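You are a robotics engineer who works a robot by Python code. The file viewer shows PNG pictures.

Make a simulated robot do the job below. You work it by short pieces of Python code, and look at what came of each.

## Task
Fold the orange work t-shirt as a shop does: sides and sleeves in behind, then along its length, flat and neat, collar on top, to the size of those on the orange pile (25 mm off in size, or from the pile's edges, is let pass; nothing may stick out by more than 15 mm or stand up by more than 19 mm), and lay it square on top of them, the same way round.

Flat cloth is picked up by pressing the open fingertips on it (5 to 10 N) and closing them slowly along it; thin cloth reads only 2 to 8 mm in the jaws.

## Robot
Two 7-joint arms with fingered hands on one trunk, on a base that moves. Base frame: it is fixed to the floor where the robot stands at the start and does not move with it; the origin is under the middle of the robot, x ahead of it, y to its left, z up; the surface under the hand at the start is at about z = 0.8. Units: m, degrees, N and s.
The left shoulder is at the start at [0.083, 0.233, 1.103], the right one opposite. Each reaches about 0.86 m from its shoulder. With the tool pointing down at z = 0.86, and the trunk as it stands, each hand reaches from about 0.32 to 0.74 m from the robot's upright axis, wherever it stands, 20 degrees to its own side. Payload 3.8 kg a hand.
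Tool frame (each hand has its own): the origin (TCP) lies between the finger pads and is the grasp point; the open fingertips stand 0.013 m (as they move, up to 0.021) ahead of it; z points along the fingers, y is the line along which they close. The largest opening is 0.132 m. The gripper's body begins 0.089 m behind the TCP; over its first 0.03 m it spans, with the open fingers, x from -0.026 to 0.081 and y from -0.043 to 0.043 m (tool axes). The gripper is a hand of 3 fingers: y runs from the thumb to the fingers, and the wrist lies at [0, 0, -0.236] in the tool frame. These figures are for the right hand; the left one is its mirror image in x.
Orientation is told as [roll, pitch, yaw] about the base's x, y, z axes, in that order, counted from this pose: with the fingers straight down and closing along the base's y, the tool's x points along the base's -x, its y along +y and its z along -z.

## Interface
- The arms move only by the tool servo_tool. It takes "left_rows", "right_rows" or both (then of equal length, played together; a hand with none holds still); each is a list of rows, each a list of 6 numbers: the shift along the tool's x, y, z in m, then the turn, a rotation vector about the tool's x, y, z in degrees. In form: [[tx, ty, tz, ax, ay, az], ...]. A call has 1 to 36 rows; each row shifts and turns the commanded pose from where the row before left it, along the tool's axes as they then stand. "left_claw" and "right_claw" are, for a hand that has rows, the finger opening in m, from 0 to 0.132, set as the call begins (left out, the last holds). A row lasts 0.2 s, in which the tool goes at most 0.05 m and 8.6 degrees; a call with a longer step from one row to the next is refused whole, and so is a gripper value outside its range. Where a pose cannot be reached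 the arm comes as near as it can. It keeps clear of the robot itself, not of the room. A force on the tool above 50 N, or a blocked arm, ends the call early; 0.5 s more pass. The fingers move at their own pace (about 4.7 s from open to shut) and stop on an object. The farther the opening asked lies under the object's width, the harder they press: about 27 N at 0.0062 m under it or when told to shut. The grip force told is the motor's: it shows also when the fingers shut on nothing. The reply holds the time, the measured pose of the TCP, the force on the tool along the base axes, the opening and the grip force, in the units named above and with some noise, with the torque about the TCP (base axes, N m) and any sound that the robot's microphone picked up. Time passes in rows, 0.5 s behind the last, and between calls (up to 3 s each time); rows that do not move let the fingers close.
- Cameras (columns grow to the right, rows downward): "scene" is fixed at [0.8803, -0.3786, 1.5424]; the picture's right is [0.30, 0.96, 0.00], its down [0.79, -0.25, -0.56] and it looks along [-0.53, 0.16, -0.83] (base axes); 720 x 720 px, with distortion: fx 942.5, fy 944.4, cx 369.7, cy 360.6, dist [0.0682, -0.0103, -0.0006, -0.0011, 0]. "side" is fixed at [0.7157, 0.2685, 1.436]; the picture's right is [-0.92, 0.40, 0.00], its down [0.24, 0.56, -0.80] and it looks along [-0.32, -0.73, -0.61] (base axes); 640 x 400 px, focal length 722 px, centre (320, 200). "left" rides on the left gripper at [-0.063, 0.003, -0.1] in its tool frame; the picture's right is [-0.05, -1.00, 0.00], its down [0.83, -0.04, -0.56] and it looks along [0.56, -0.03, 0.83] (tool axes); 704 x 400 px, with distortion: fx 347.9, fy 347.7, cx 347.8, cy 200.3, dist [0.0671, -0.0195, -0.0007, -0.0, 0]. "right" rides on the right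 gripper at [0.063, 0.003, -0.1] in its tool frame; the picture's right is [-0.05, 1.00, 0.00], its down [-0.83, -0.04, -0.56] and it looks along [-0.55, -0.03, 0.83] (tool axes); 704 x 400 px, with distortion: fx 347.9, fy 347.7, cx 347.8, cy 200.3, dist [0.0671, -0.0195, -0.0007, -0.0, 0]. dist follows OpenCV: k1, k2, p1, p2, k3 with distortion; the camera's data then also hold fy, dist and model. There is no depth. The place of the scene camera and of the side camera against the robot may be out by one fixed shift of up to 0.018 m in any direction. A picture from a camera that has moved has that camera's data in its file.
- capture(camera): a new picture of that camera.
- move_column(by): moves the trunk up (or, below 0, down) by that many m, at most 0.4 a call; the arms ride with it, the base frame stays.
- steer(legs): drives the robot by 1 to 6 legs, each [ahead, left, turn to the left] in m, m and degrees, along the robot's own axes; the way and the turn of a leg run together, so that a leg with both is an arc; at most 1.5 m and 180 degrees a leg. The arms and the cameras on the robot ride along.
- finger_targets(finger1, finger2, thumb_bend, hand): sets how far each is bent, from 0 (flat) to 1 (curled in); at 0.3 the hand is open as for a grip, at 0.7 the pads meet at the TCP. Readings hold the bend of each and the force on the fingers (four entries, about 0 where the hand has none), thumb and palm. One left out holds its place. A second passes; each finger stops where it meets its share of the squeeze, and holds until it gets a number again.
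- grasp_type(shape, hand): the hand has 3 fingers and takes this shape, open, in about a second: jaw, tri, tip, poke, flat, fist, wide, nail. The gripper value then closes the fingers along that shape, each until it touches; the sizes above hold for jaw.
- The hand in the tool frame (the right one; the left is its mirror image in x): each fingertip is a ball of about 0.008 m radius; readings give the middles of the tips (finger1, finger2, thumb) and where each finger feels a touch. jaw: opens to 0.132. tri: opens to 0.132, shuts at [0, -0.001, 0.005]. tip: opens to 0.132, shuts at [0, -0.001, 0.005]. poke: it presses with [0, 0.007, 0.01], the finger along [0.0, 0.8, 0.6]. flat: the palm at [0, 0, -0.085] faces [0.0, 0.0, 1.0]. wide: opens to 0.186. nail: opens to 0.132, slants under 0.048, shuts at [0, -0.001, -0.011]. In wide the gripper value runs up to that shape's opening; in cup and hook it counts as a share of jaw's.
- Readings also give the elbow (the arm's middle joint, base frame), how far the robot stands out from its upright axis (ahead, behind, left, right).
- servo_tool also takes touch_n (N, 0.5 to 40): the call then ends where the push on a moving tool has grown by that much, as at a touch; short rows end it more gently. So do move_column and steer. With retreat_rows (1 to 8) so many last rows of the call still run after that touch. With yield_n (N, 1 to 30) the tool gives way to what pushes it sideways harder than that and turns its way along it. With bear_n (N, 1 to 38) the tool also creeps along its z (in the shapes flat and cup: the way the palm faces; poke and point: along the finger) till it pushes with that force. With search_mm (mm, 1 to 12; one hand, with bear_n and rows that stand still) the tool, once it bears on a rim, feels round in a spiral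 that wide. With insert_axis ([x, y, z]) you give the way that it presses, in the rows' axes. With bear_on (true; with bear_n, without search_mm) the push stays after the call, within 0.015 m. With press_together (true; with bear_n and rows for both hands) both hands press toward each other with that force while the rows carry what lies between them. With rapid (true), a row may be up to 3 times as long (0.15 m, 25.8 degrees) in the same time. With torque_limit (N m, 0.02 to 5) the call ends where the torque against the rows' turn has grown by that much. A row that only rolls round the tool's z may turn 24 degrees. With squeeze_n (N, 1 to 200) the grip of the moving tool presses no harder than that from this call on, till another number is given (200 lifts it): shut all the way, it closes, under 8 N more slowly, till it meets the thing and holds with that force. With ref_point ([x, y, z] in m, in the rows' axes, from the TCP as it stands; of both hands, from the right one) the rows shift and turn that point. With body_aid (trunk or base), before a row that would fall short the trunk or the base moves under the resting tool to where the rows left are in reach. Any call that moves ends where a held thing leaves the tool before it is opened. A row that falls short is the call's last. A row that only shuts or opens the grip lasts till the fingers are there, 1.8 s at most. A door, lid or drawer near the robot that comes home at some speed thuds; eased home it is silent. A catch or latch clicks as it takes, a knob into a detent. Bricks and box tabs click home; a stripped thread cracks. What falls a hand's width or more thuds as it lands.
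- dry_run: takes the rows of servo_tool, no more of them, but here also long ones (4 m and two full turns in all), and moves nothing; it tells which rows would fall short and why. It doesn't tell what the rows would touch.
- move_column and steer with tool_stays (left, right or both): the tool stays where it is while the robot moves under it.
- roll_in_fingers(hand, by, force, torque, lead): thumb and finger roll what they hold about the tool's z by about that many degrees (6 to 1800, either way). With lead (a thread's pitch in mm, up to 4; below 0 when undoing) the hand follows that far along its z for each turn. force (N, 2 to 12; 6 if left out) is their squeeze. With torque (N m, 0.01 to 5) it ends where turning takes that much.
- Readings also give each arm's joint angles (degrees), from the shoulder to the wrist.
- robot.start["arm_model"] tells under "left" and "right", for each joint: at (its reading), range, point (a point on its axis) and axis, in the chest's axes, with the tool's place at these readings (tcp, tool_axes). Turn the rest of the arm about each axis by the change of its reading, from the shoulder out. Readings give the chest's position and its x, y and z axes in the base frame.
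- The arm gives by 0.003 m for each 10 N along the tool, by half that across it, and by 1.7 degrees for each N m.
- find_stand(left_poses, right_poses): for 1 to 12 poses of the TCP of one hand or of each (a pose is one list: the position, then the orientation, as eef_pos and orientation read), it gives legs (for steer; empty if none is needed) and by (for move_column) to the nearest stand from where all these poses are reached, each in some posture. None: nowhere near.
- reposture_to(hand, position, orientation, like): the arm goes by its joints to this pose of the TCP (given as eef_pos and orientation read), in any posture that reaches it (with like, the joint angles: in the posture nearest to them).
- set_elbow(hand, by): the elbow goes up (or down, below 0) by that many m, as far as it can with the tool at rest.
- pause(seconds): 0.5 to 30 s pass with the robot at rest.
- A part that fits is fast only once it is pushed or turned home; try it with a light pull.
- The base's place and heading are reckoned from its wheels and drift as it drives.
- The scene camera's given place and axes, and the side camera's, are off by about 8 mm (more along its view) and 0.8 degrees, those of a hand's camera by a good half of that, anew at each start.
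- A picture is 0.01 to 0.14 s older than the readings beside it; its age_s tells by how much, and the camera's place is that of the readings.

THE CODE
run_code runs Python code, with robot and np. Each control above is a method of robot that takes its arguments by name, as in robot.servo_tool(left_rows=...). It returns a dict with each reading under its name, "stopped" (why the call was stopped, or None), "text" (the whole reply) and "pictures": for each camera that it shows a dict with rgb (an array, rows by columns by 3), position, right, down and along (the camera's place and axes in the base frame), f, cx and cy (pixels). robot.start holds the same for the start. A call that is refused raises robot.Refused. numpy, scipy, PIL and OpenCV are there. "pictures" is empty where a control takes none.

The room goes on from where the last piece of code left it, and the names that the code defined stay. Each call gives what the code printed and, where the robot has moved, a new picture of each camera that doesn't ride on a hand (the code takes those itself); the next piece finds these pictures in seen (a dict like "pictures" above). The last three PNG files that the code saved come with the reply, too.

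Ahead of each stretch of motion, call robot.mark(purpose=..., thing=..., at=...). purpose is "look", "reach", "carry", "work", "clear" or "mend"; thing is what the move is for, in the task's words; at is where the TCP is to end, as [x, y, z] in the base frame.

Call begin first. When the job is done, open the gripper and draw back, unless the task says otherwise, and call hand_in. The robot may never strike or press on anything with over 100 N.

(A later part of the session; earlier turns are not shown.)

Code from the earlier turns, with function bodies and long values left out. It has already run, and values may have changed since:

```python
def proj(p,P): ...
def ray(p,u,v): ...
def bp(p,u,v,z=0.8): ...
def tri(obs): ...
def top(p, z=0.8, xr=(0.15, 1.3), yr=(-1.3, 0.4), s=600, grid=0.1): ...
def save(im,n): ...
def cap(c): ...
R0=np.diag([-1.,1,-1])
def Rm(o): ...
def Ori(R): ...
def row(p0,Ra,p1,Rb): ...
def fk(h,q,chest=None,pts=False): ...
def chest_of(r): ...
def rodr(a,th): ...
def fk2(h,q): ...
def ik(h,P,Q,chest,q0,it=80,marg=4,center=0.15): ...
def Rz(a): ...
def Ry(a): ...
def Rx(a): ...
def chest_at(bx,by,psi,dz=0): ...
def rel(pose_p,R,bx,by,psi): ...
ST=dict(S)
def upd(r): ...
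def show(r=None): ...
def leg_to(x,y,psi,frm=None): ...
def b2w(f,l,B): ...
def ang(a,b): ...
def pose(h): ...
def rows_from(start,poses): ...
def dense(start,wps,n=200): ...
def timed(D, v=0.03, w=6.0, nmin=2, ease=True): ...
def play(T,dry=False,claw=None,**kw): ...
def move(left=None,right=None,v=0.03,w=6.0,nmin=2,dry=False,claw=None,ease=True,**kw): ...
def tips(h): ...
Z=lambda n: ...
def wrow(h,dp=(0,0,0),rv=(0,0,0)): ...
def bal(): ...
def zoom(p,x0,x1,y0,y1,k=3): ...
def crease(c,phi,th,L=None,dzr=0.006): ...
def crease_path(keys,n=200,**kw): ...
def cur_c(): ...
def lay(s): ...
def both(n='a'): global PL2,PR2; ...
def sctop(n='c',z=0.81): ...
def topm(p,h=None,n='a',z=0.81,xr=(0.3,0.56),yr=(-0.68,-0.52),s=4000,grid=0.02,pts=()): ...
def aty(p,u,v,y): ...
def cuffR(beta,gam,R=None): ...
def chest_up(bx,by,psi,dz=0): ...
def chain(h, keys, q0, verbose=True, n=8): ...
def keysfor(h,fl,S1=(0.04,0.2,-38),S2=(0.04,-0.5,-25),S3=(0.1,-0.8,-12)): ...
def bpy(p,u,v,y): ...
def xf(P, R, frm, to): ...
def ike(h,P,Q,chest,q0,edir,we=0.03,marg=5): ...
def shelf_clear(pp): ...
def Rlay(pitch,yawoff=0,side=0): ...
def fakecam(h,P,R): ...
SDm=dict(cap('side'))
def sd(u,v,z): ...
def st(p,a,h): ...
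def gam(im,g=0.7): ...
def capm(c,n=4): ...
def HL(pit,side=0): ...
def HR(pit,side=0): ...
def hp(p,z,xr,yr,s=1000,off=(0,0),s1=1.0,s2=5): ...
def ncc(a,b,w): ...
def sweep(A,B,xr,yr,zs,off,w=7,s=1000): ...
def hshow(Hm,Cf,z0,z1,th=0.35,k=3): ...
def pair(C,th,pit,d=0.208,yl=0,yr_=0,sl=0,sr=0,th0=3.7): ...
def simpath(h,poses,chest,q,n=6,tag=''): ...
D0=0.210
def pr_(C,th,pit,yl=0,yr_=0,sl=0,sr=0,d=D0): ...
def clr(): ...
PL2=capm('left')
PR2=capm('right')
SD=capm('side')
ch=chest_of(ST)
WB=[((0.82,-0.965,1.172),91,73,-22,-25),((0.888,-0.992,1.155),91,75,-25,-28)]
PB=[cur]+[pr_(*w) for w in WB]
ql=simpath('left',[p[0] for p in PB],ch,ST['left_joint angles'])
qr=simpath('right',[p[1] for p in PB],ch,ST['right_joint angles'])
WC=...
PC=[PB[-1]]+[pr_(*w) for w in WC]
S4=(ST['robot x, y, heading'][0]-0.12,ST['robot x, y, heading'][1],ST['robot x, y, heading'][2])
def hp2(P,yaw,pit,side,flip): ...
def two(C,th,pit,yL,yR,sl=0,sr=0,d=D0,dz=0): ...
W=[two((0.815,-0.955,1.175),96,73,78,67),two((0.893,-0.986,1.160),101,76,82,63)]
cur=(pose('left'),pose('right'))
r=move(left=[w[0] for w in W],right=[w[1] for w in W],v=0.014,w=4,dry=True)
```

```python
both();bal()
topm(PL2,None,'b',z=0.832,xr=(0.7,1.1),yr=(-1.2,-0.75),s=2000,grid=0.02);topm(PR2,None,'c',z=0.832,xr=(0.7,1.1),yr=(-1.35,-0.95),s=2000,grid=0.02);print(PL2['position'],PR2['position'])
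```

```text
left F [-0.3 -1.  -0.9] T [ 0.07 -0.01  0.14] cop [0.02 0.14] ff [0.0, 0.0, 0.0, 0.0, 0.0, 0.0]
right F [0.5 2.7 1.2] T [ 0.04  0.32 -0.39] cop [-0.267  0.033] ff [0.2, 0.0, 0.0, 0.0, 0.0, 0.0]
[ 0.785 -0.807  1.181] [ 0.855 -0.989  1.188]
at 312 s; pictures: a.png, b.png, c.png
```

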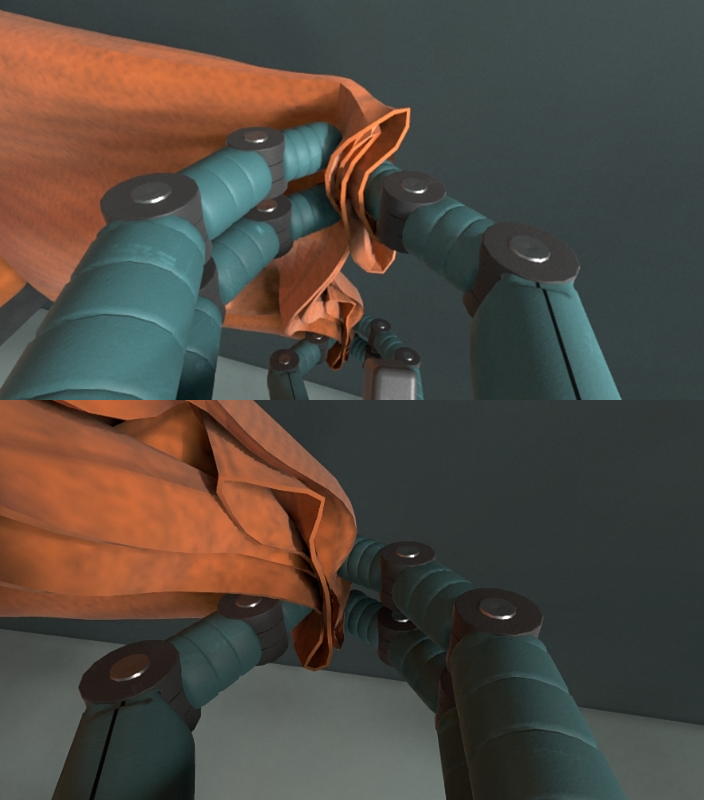

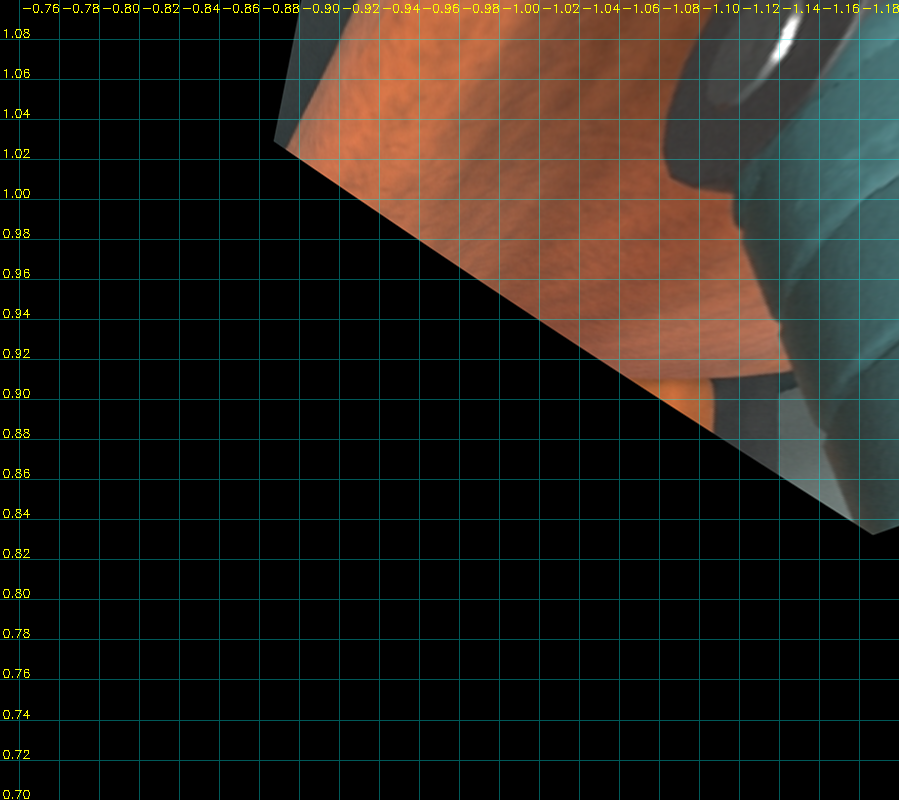

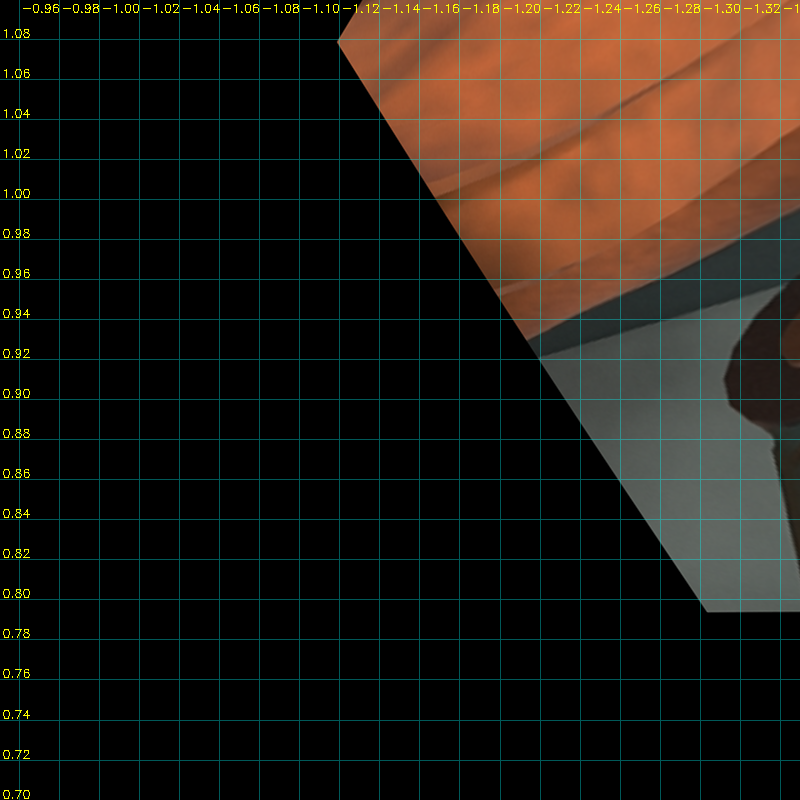

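```python
W=[two((0.893,-0.986,1.133),100.5,76,82,63),two((0.848,-0.987,1.087),97,71,83,64,-1,-3),two((0.796,-0.989,1.040),94,65,84,65,-2,-6)]
cur=(pose('left'),pose('right'))
simpath('right',[cur[1]]+[p[1] for p in W],ch,ST['right_joint angles'])
r=move(left=[w[0] for w in W],right=[w[1] for w in W],v=0.014,w=4,dry=True)
if 'every row' in r['text']:
    robot.mark(purpose='carry',thing='lay the folded orange t-shirt on the orange pile',at=[0.622,-0.885,0.865])
    move(left=[w[0] for w in W],right=[w[1] for w in W],v=0.014,w=4);clr();both()
    topm(PL2,None,'b',z=0.835,xr=(0.62,1.02),yr=(-1.2,-0.75),s=2000,grid=0.02);topm(PR2,None,'c',z=0.835,xr=(0.62,1.02),yr=(-1.35,-0.95),s=2000,grid=0.02);print(PL2['position'],PR2['position'])
```

```text
r0 [104  19  13  51 -19 -56  18] err 0.000 sw 0.59 elb [ 0.46 -0.95  1.06] wr [ 0.71 -0.98  1.22] clear 0.069
 r1 [100  18  12  54 -19 -55  20] err 0.000 sw 0.58 elb [ 0.46 -0.95  1.03] wr [ 0.71 -0.99  1.19] clear 0.066
 r2 [ 88  17  11  74 -14 -67  13] err 0.000 sw 0.53 elb [ 0.43 -0.96  0.96] wr [ 0.66 -0.99  1.16] clear 0.055
 r3 [ 78  17  11  90 -11 -77   9] err 0.000 sw 0.48 elb [ 0.4  -0.97  0.91] wr [ 0.61 -0.99  1.13] clear 0.044
15 rows: every row is in reach []
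t 316.0 stopped None base [0.1194, -0.6505, -13.4] chest [0.1527, -0.6539, 1.0884] 25.3
  left [0.7879, -0.8845, 1.0406] [-65.1, 1.8, 84.2] F [0.0, -1.0, -0.7] w 0.0041 g 18.0 q [ 124.   22.  -81.   73. -145.   83.   92.]
  right [0.8031, -1.0941, 1.0397] [67.7, -5.3, -115.3] F [1.0, 2.0, 1.3] w 0.0037 g 18.1 q [ 78.  15.  13.  90. -13. -76.   7.]
elbow [ 0.405 -0.964  0.912] wrist [ 0.609 -0.994  1.129] clear 0.052
[ 0.703 -0.812  1.078] [ 0.749 -0.995  1.074]
at 317 s; pictures: scene, side, a.png, b.png, c.png
```

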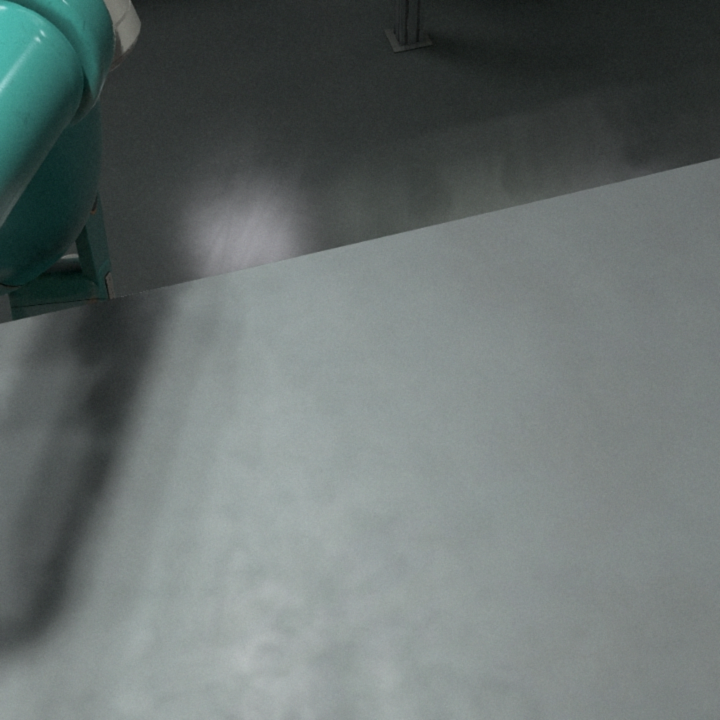

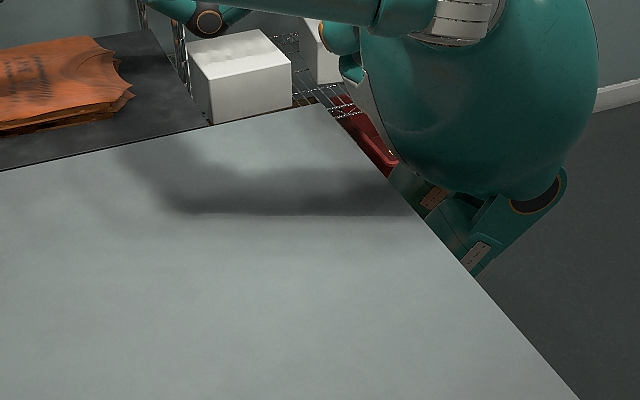

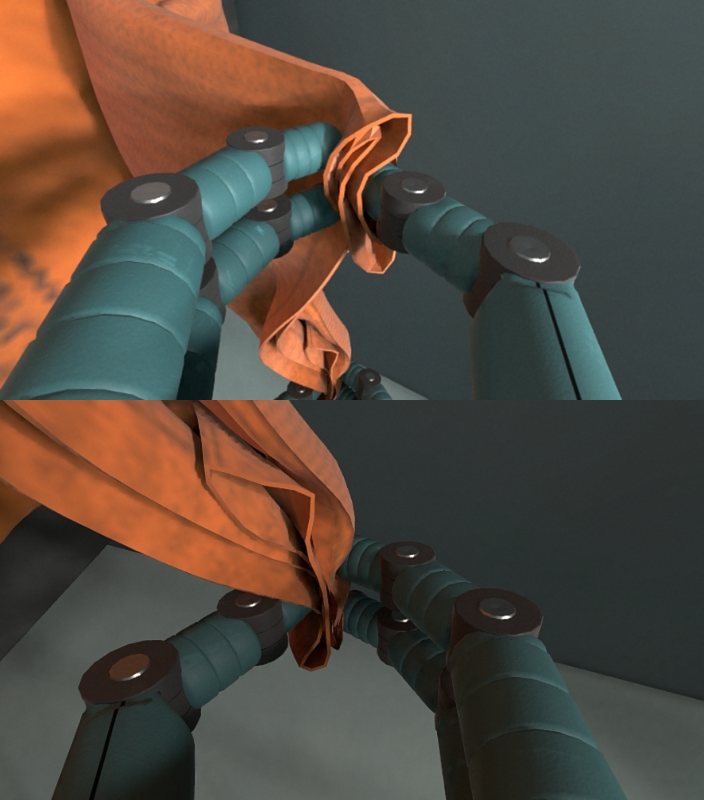

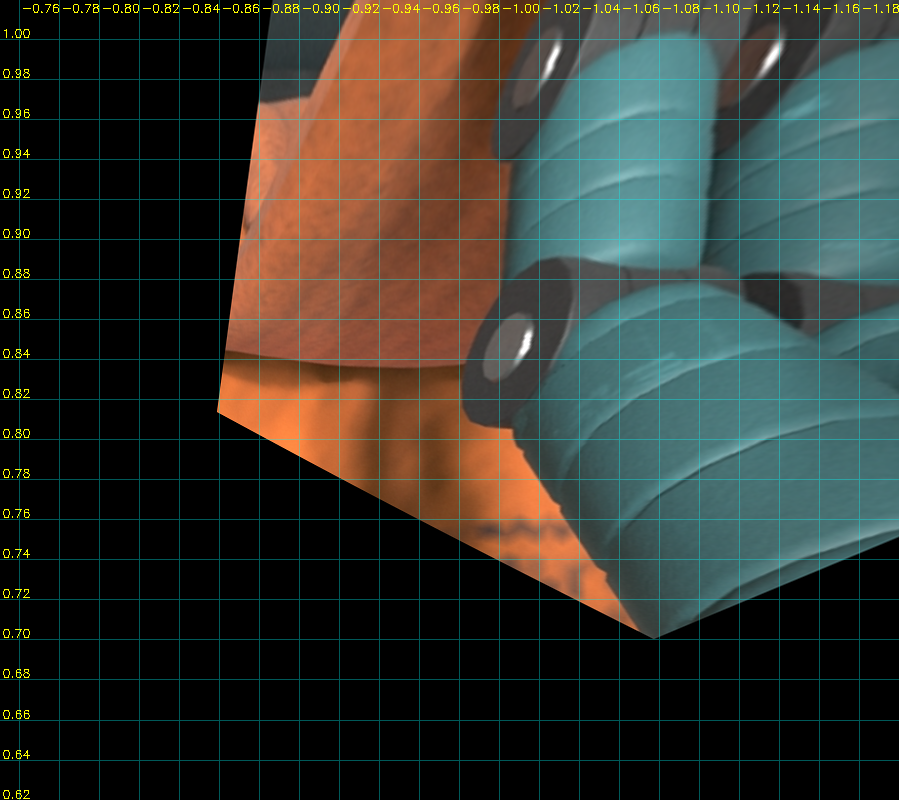

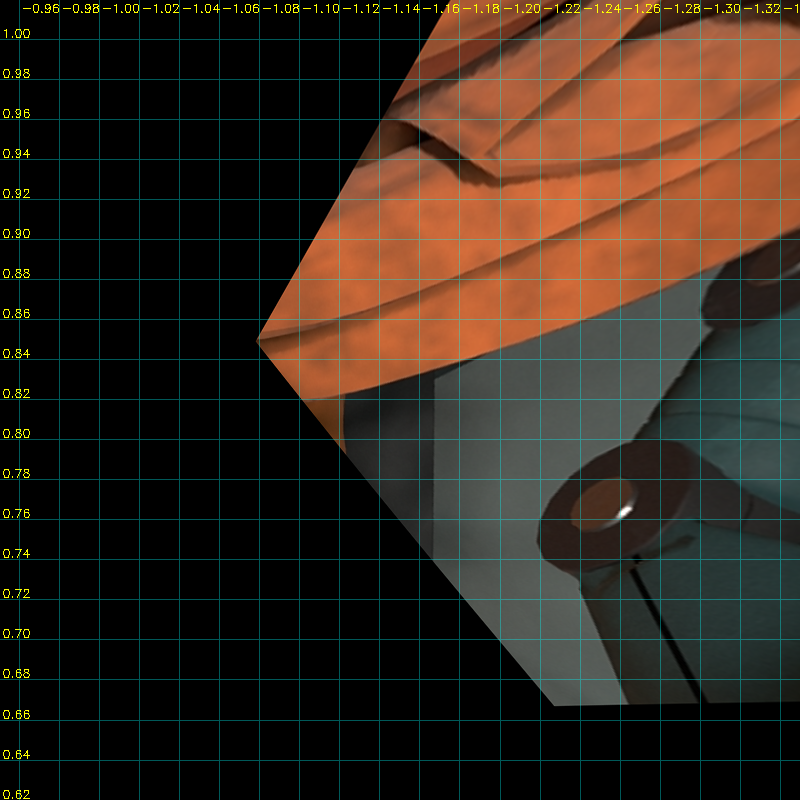

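```python
W=[two((0.735,-0.989,0.985),92.5,59,86,68,-3,-10),two((0.665,-0.988,0.915),91.5,52,87,71,-3,-16)]
Wf=[two((0.620,-0.988,0.868),91,48,88,72,-3,-18)]
cur=(pose('left'),pose('right'))
simpath('right',[cur[1]]+[p[1] for p in W+Wf],ch,ST['right_joint angles'])
r=move(left=[w[0] for w in W+Wf],right=[w[1] for w in W+Wf],v=0.016,w=4,dry=True)
if 'every row' in r['text']:
    move(left=[w[0] for w in W],right=[w[1] for w in W],v=0.016,w=4);clr();both()
    SD=capm('side');save(gam(zoom(SD,0,240,0,170,5),0.7),'b')
    save(np.hstack([top(PL2,z=0.838,xr=(0.55,1.02),yr=(-1.05,-0.78),s=2000,grid=0.02),top(PR2,z=0.835,xr=(0.55,1.02),yr=(-1.25,-1.0),s=2000,grid=0.02)]),'c');print(PL2['position'],PR2['position'])
```

```text
r0 [ 78  15  13  90 -13 -77   7] err 0.000 sw 0.48 elb [ 0.41 -0.96  0.91] wr [ 0.61 -0.99  1.13] clear 0.052
 r1 [ 67  15  12 104  -9 -85   2] err 0.000 sw 0.43 elb [ 0.36 -0.98  0.86] wr [ 0.55 -1.    1.09] clear 0.042
 r2 [ 53  16  10 117  -8 -89  -2] err 0.000 sw 0.37 elb [ 0.3  -0.98  0.81] wr [ 0.49 -0.99  1.04] clear 0.036
 r3 [ 44  15   9 123  -8 -90  -2] err 0.000 sw 0.35 elb [ 0.25 -0.98  0.79] wr [ 0.45 -0.99  1.  ] clear 0.036
18 rows: every row is in reach []
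t 319.7 stopped None base [0.1194, -0.6505, -13.4] chest [0.1521, -0.6537, 1.0906] 25.0
  left [0.662, -0.8836, 0.9147] [-52.3, 3.3, 86.9] F [0.1, -0.5, -0.3] w 0.0041 g 17.9 q [ 115.   17.  -81.   88. -142.   96.  107.]
  right [0.6677, -1.0941, 0.915] [57.1, -15.2, -109.2] F [1.3, 1.5, 1.0] w 0.0037 g 18.1 q [ 53.  14.  11. 117.  -8. -88.  -4.]
elbow [ 0.295 -0.977  0.814] wrist [ 0.491 -0.997  1.039] clear 0.041
[ 0.585 -0.814  0.97 ] [ 0.615 -0.995  0.953]
at 320 s; pictures: scene, side, a.png, b.png, c.png
```

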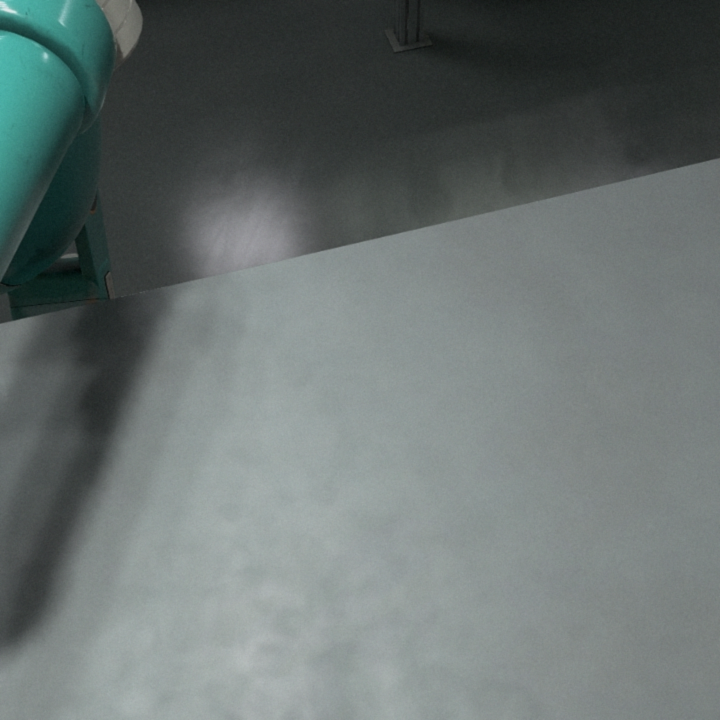

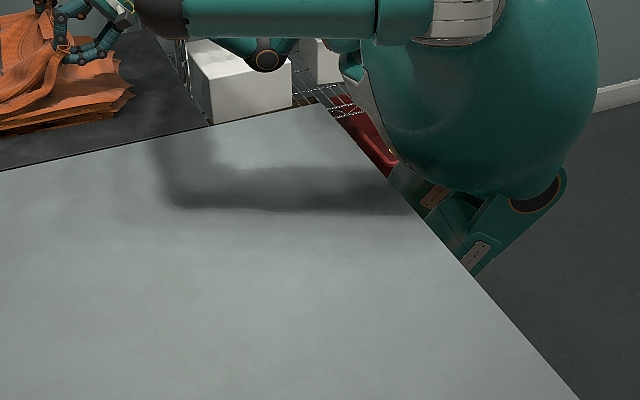

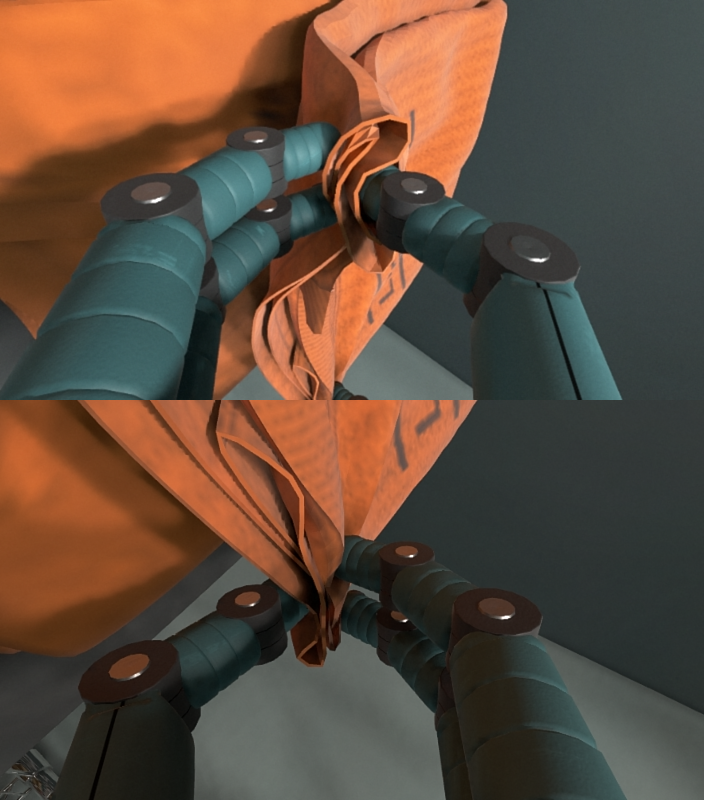

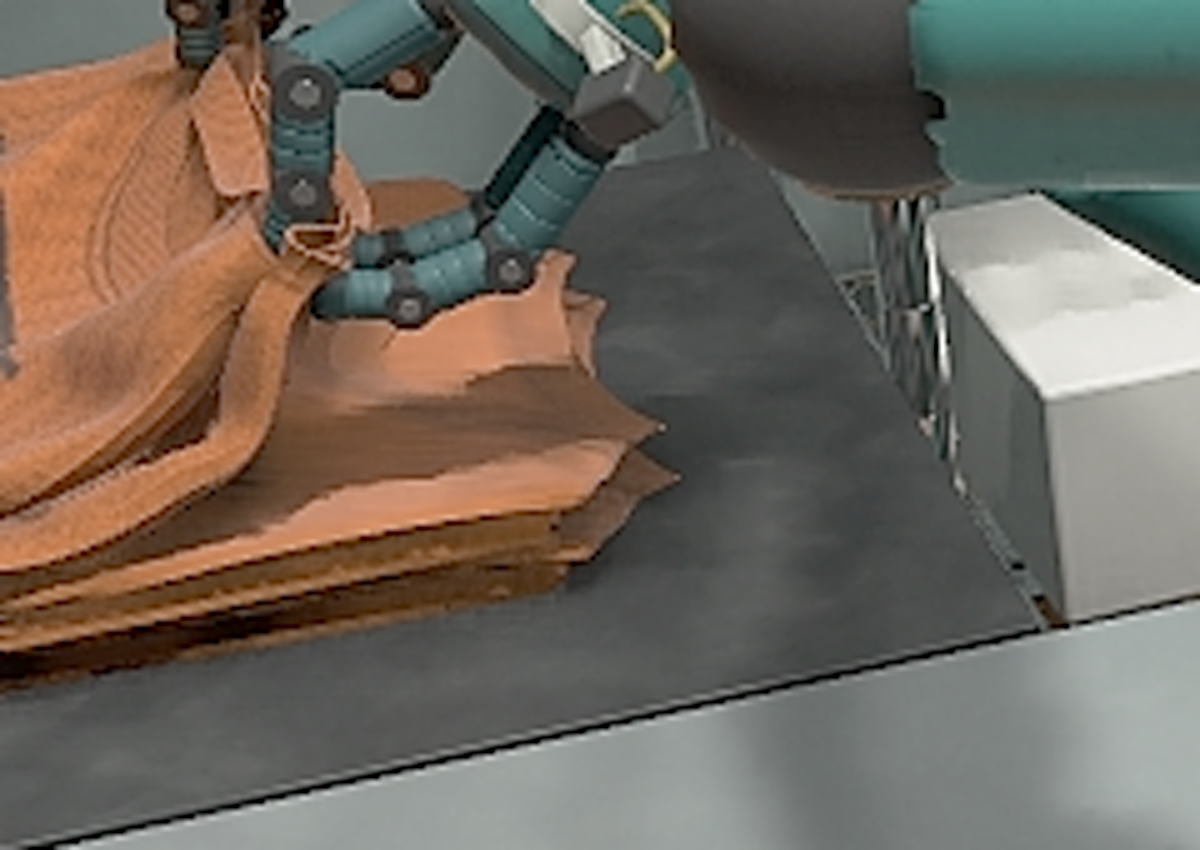

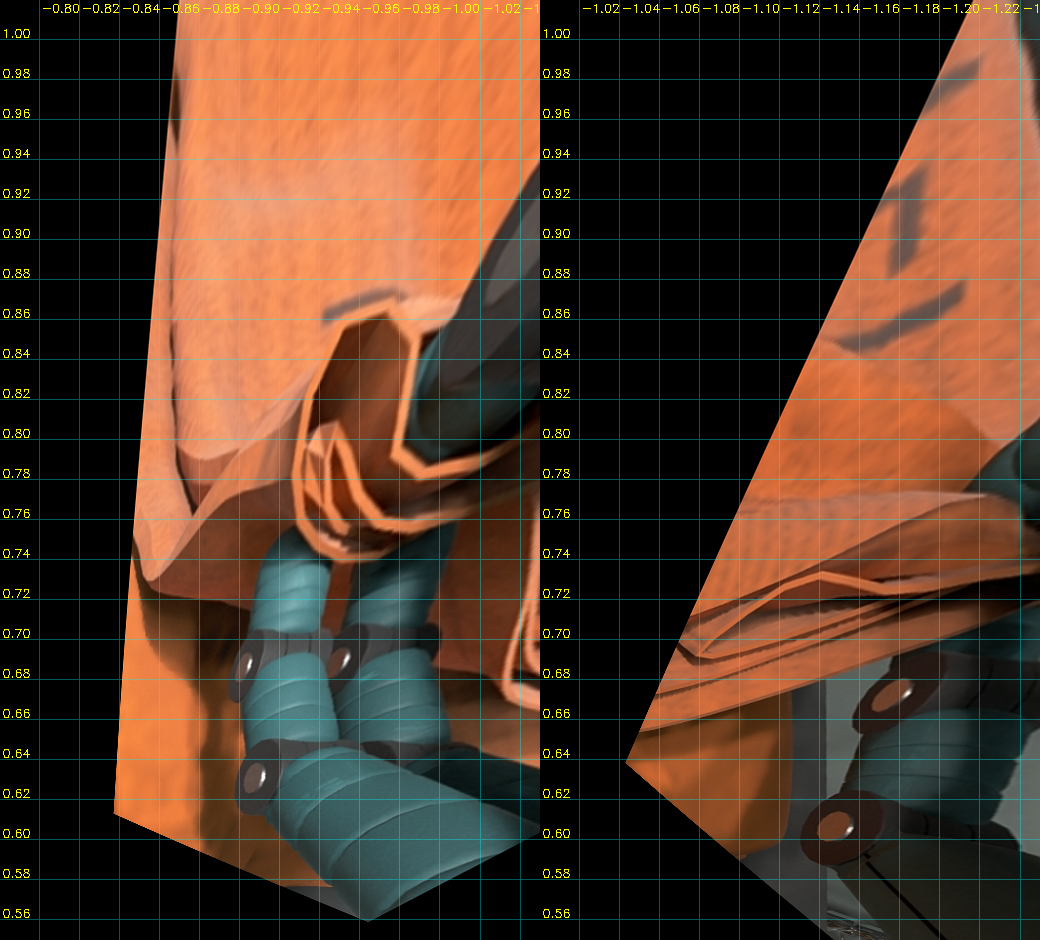

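```python
L=[hp2((0.649,-0.874,0.893),88,50,-2,False),hp2((0.636,-0.867,0.870),89,48,0,False)]
Rw=[hp2((0.648,-1.091,0.895),72,50,-17,True),hp2((0.628,-1.090,0.874),73,48,-17,True)]
simpath('right',[pose('right')]+Rw,chest_of(ST),ST['right_joint angles'])
r=move(left=L,right=Rw,v=0.01,w=4,dry=True)
if 'every row' in r['text']:
    move(left=L,right=Rw,v=0.01,w=4);clr();bal();both()
    SD=capm('side');save(gam(zoom(SD,0,200,0,150,6),0.7),'b')
    save(np.hstack([top(PL2,z=0.838,xr=(0.52,0.85),yr=(-1.05,-0.78),s=2000,grid=0.02),top(PR2,z=0.838,xr=(0.52,0.85),yr=(-1.25,-1.0),s=2000,grid=0.02)]),'c');print(PL2['position'],PR2['position'])
```

```text
r0 [ 53  14  11 117  -8 -89  -3] err 0.000 sw 0.38 elb [ 0.29 -0.98  0.81] wr [ 0.49 -1.    1.04] clear 0.040
 r1 [ 49  15  10 120  -8 -89  -3] err 0.000 sw 0.36 elb [ 0.27 -0.98  0.8 ] wr [ 0.48 -0.99  1.02] clear 0.040
 r2 [ 45  15  10 122  -6 -90  -3] err 0.000 sw 0.35 elb [ 0.25 -0.98  0.79] wr [ 0.46 -0.99  1.01] clear 0.037
8 rows: every row is in reach []
t 322.4 stopped None base [0.1194, -0.6505, -13.4] chest [0.1524, -0.6538, 1.0897] 25.1
  left [0.6362, -0.867, 0.8709] [-48.0, -0.3, 89.2] F [0.2, -0.8, -0.4] w 0.0041 g 17.5 q [ 115.   16.  -85.   90. -136.   98.  112.]
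  right [0.6274, -1.0897, 0.8738] [53.2, -16.3, -108.0] F [2.1, 1.8, 1.8] w 0.0037 g 18.1 q [ 45.  13.  11. 122.  -7. -90.  -4.]
elbow [ 0.256 -0.972  0.792] wrist [ 0.46  -0.994  1.01 ] clear 0.039
left F [ 0.2 -0.8 -0.4] T [ 0.1  -0.04  0.08] cop [0.08 0.2 ] ff [0.0, 0.1, 0.0, 0.0, 0.0, 0.0]
right F [2.1 1.8 1.8] T [-0.01  0.18 -0.22] cop [-0.1   -0.006] ff [0.0, 0.1, 0.0, 0.1, 0.0, 0.0]
[ 0.56  -0.804  0.936] [ 0.577 -0.992  0.916]
at 323 s; pictures: scene, side, a.png, b.png, c.png
```

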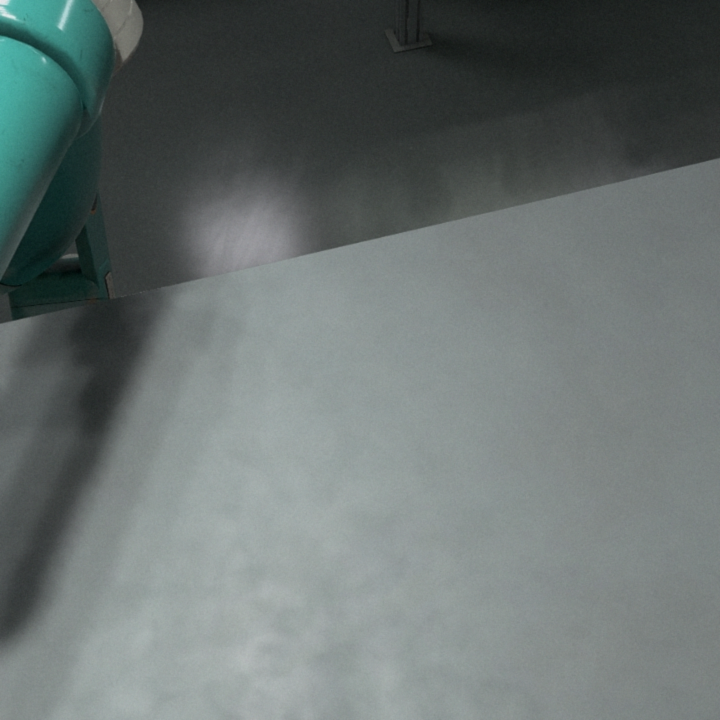

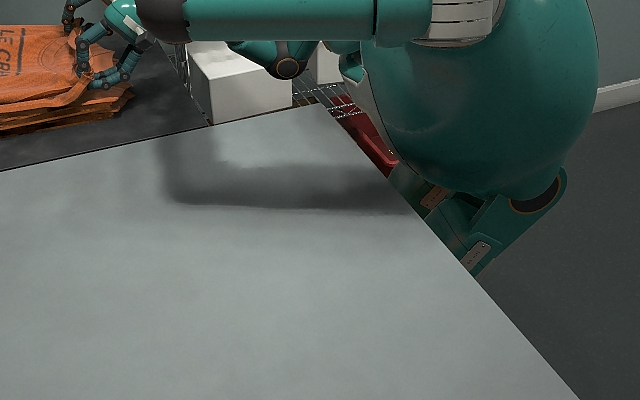

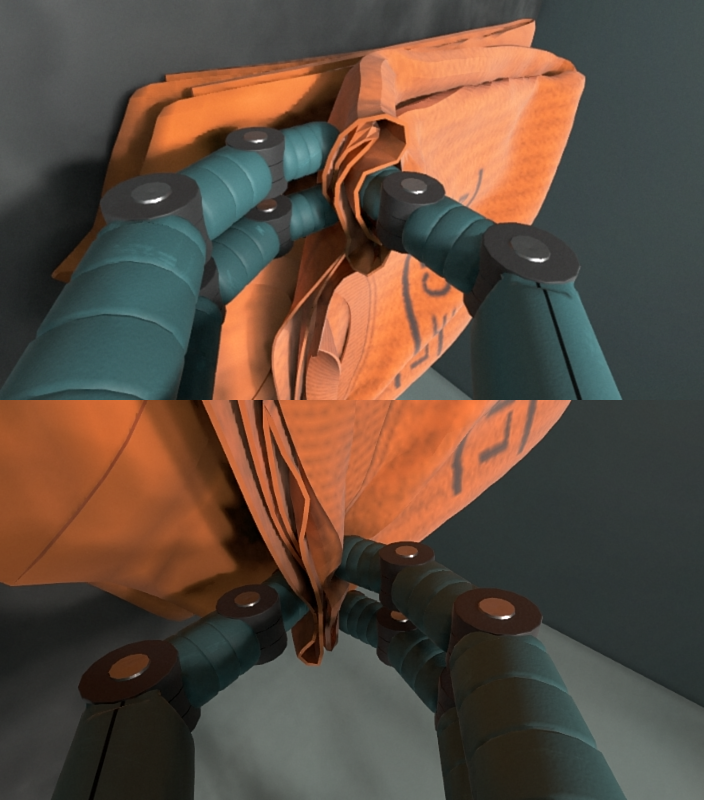

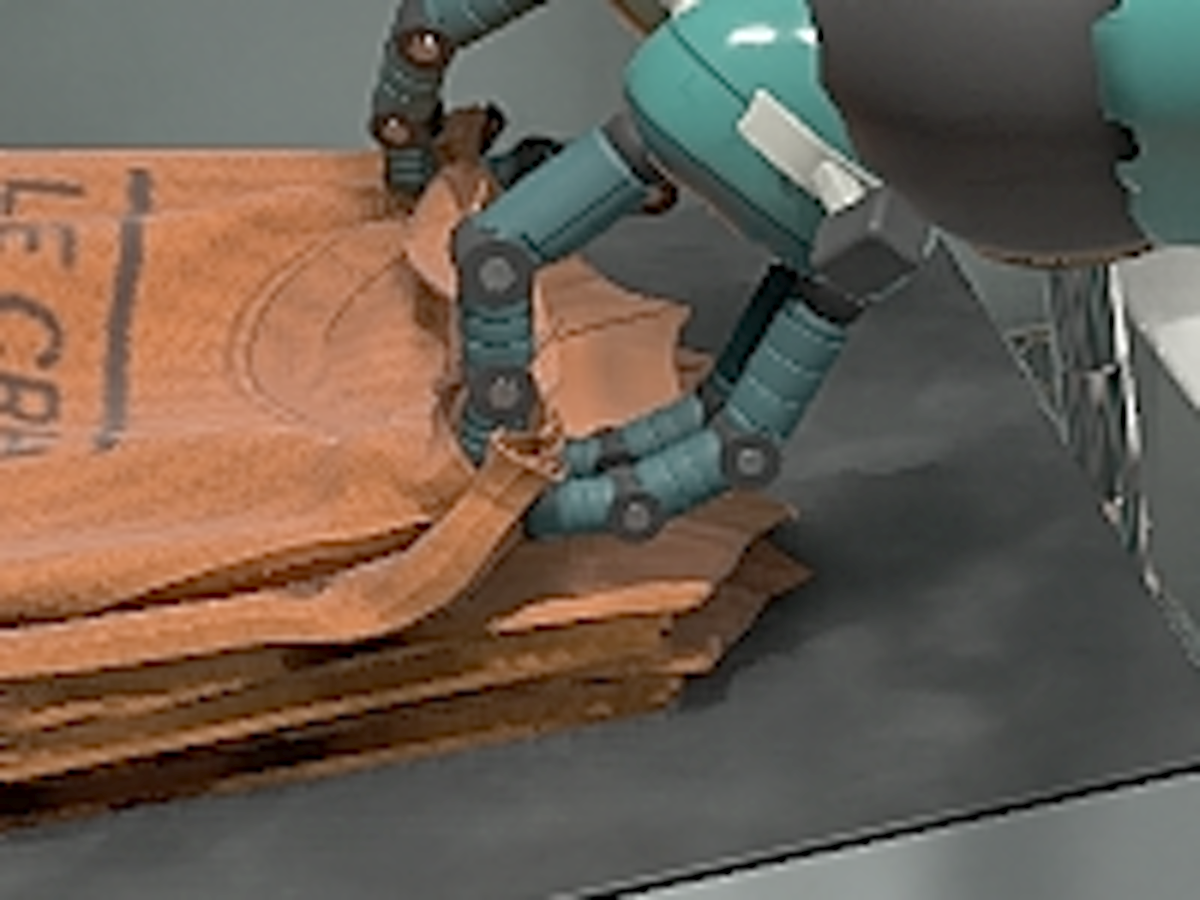

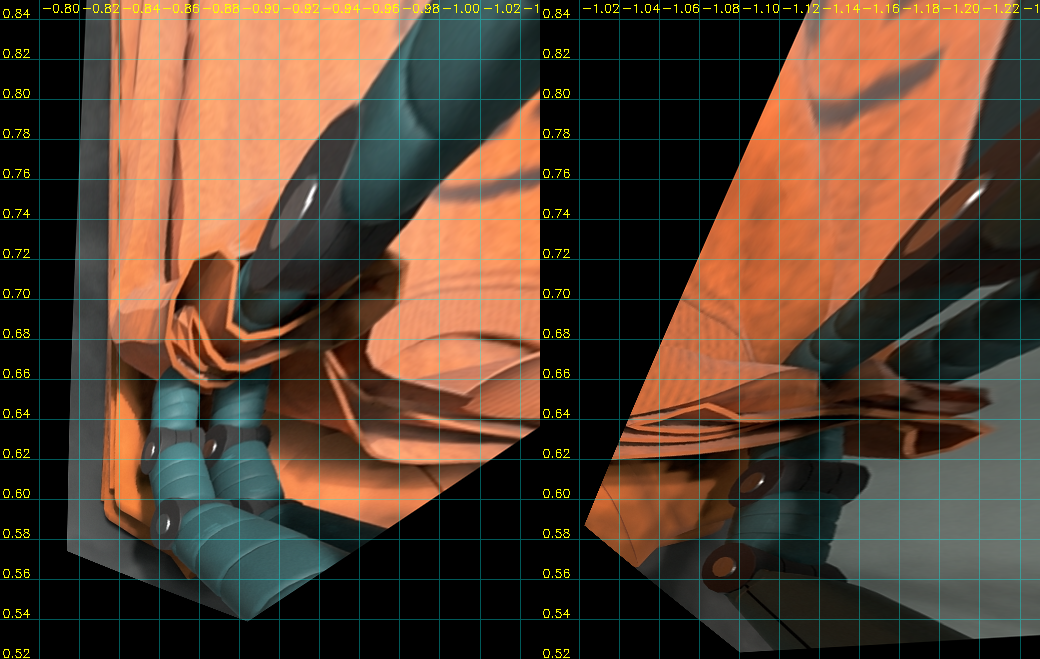

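```python
SD=capm('side',6)
save(np.hstack([top(SDm,z=0.832,xr=(0.54,0.8),yr=(-1.17,-0.8),s=2000,grid=0.02),top(SD,z=0.856,xr=(0.54,0.8),yr=(-1.17,-0.8),s=2000,grid=0.02)]),'a')
PL2=capm('left');save(zoom(PL2,300,620,0,240,4),'b')
```

```text
at 323 s; pictures: a.png, b.png
```

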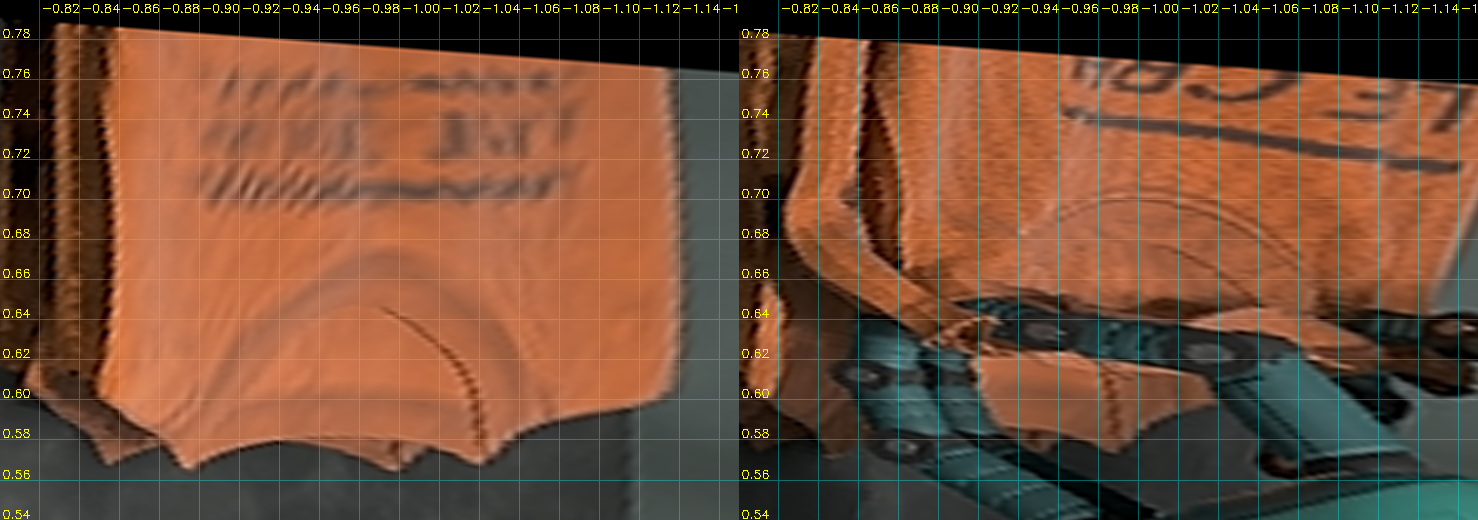

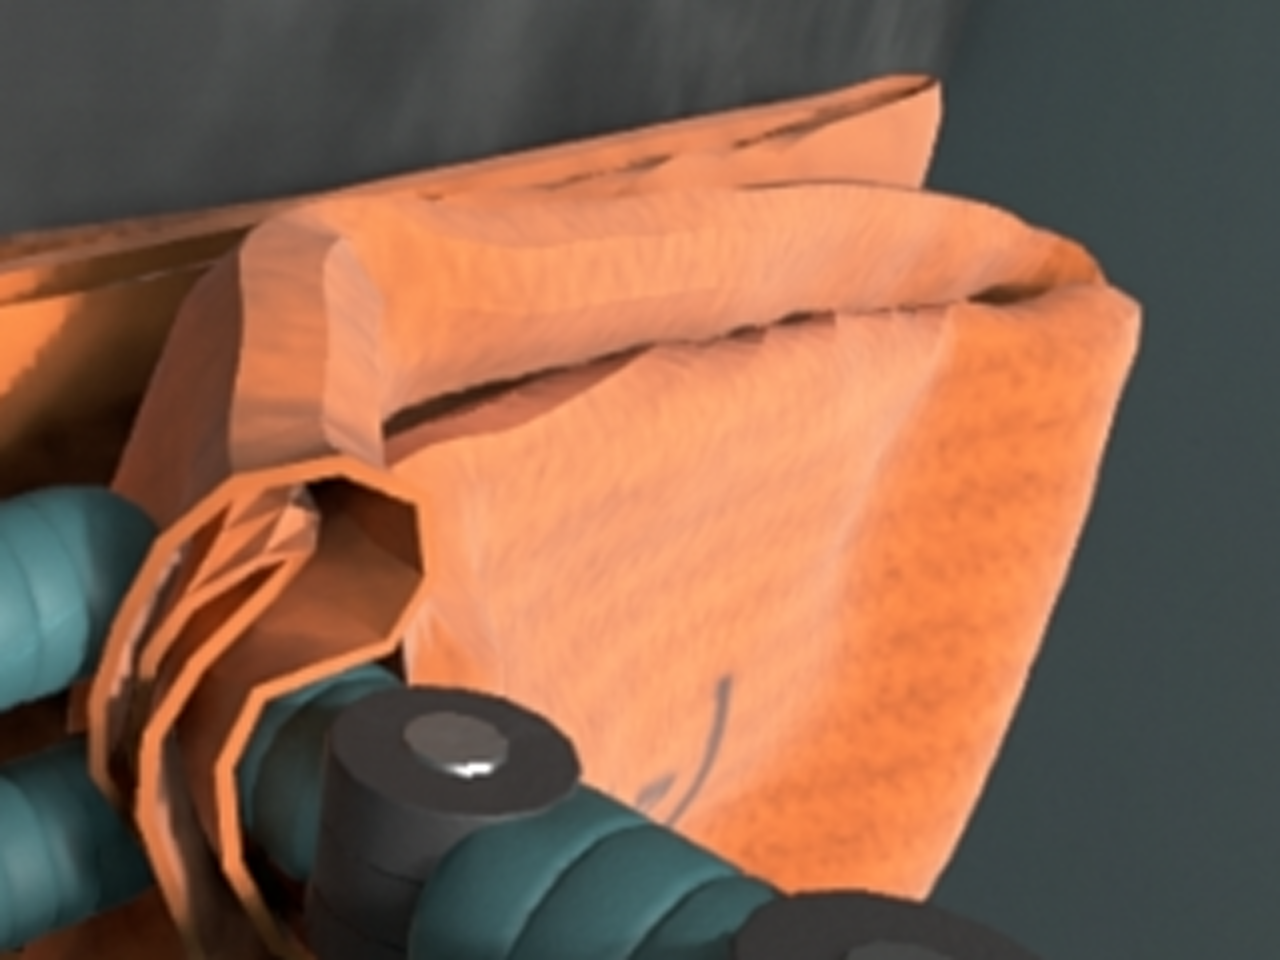

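```python
def bpx(p,u,v,x):
    o,d=ray(p,u,v);return o+d*(x-o[0])/d[0]
Z4=lambda u,v:(300+u/4,v/4)
print('pile corner',[np.round(bpx(PL2,*Z4(938,80),x),3) for x in(0.91,0.925,0.94)])
print('pile near corner',np.round(bp(PL2,152,122,0.832),3),np.round(bp(PL2,137,88,0.816),3),'tip',np.round(bp(PL2,52,275,0.816),3))
print('my corner',[np.round(bpx(PL2,*Z4(1138,308),x),3) for x in(0.90,0.925,0.95)])
print('my fold sil',[np.round(bpx(PL2,*Z4(u,v),0.93),3) for u,v in[(1110,400),(1040,630),(935,890)]],np.round(bpx(PL2,470,320,0.93),3))
print('lower crease',[np.round(bpx(PL2,*Z4(u,v),x),3) for (u,v),x in[((300,205),0.70),((620,190),0.79),((850,182),0.86),((1060,235),0.915)]])
print('upper crease',[np.round(bpx(PL2,*Z4(u,v),x),3) for (u,v),x in[((400,460),0.69),((650,347),0.76),((950,305),0.85)]])
# print bar: triangulate its +y end
print('bar +y end',tri([(PL2,*Z4(727,678)),(SD,105/6,443/6)]))
PR2=capm('right');print('bar -y end',tri([(PR2,457,95),(SD,140/6,172/6)]))
print('right cam silhouette',[np.round(bpy(PR2,u,v,-1.12),3) for u,v in[(570,2),(500,75),(430,130)]])
save(gam(zoom(PR2,330,600,0,160,4),0.8),'a')
```

```text
pile corner [array([ 0.91 , -0.841,  0.831]), array([ 0.925, -0.842,  0.827]), array([ 0.94 , -0.844,  0.822])]
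pile near corner [ 0.595 -0.844  0.832] [ 0.599 -0.839  0.816] tip [ 0.56  -0.89   0.816]
my corner [array([ 0.9  , -0.874,  0.884]), array([ 0.925, -0.88 ,  0.88 ]), array([ 0.95 , -0.885,  0.876])]
my fold sil [array([ 0.93 , -0.9  ,  0.881]), array([ 0.93 , -0.954,  0.887]), array([ 0.93 , -1.033,  0.889])] [ 0.93  -1.225  0.863]
lower crease [array([ 0.7  , -0.838,  0.829]), array([ 0.79 , -0.848,  0.825]), array([ 0.86 , -0.853,  0.837]), array([ 0.915, -0.866,  0.863])]
upper crease [array([ 0.69 , -0.859,  0.854]), array([ 0.76 , -0.861,  0.849]), array([ 0.85 , -0.869,  0.863])]
bar +y end (array([ 0.742, -0.899,  0.883]), [np.float64(0.004052805258560765), np.float64(0.004052805258560607)])
bar -y end (array([ 0.715, -1.112,  0.872]), [np.float64(0.001110611333401677), np.float64(0.001110611333401908)])
right cam silhouette [array([ 0.84 , -1.12 ,  0.882]), array([ 0.753, -1.12 ,  0.879]), array([ 0.696, -1.12 ,  0.87 ])]
at 323 s; pictures: a.png
```

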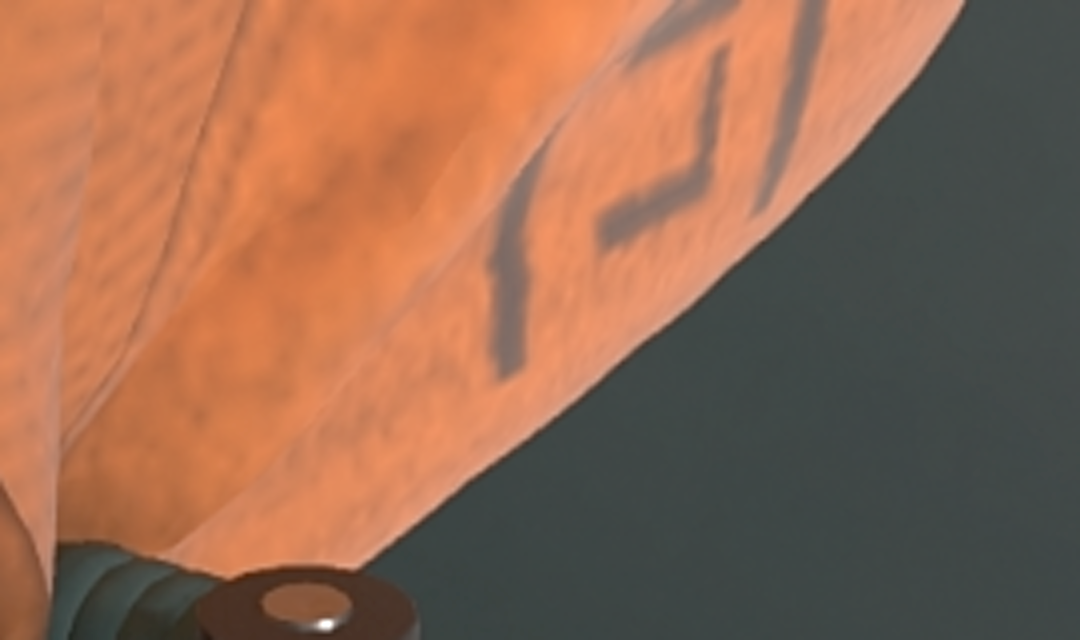

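```python
L=[hp2((0.620,-0.868,0.868),89,38,0,False),hp2((0.598,-0.870,0.864),90,26,0,False),hp2((0.575,-0.872,0.864),90,20,0,False)]
Rw=[hp2((0.610,-1.090,0.873),76,40,-20,True),hp2((0.586,-1.089,0.870),80,30,-24,True),hp2((0.560,-1.087,0.870),83,24,-26,True)]
simpath('right',[pose('right')]+Rw,chest_of(ST),ST['right_joint angles'])
r=move(left=L,right=Rw,v=0.009,w=4,dry=True)
if 'every row' in r['text']:
    robot.mark(purpose='clear',thing='folded orange t-shirt on the pile',at=[0.575,-0.872,0.864])
    r=upd(robot.servo_tool(left_rows=Z(4),right_rows=Z(4),left_claw=0.022,right_claw=0.024));show(r);both()
    SD=capm('side');save(gam(zoom(SD,0,200,0,150,6),0.7),'b')
```

```text
r0 [ 45  14  11 122  -7 -90  -4] err 0.000 sw 0.35 elb [ 0.26 -0.97  0.79] wr [ 0.46 -0.99  1.01] clear 0.039
 r1 [  48   16   10  123   -6 -101   -8] err 0.000 sw 0.35 elb [ 0.27 -0.99  0.8 ] wr [ 0.46 -0.99  1.03] clear 0.033
 r2 [  53    7   15  122  -18 -111  -24] err 0.000 sw 0.35 elb [ 0.3  -0.94  0.81] wr [ 0.47 -0.99  1.05] clear 0.030
 r3 [  59   -7   26  124  -36 -110  -45] err 0.000 sw 0.34 elb [ 0.33 -0.86  0.82] wr [ 0.46 -0.98  1.06] clear 0.035
11 rows: every row is in reach []
t 324.1 stopped None base [0.1194, -0.6505, -13.4] chest [0.1524, -0.6538, 1.0897] 25.1
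  left [0.6362, -0.8669, 0.8708] [-48.0, -0.2, 89.2] F [-0.1, -0.7, -0.1] w 0.0231 g 0.1 q [ 115.   16.  -85.   90. -136.   98.  112.]
  right [0.6272, -1.0899, 0.8738] [53.0, -16.3, -108.0] F [0.8, 1.3, 1.5] w 0.0241 g 0.0 q [ 45.  13.  11. 122.  -8. -90.  -5.]
at 324 s; pictures: scene, side, a.png, b.png
```

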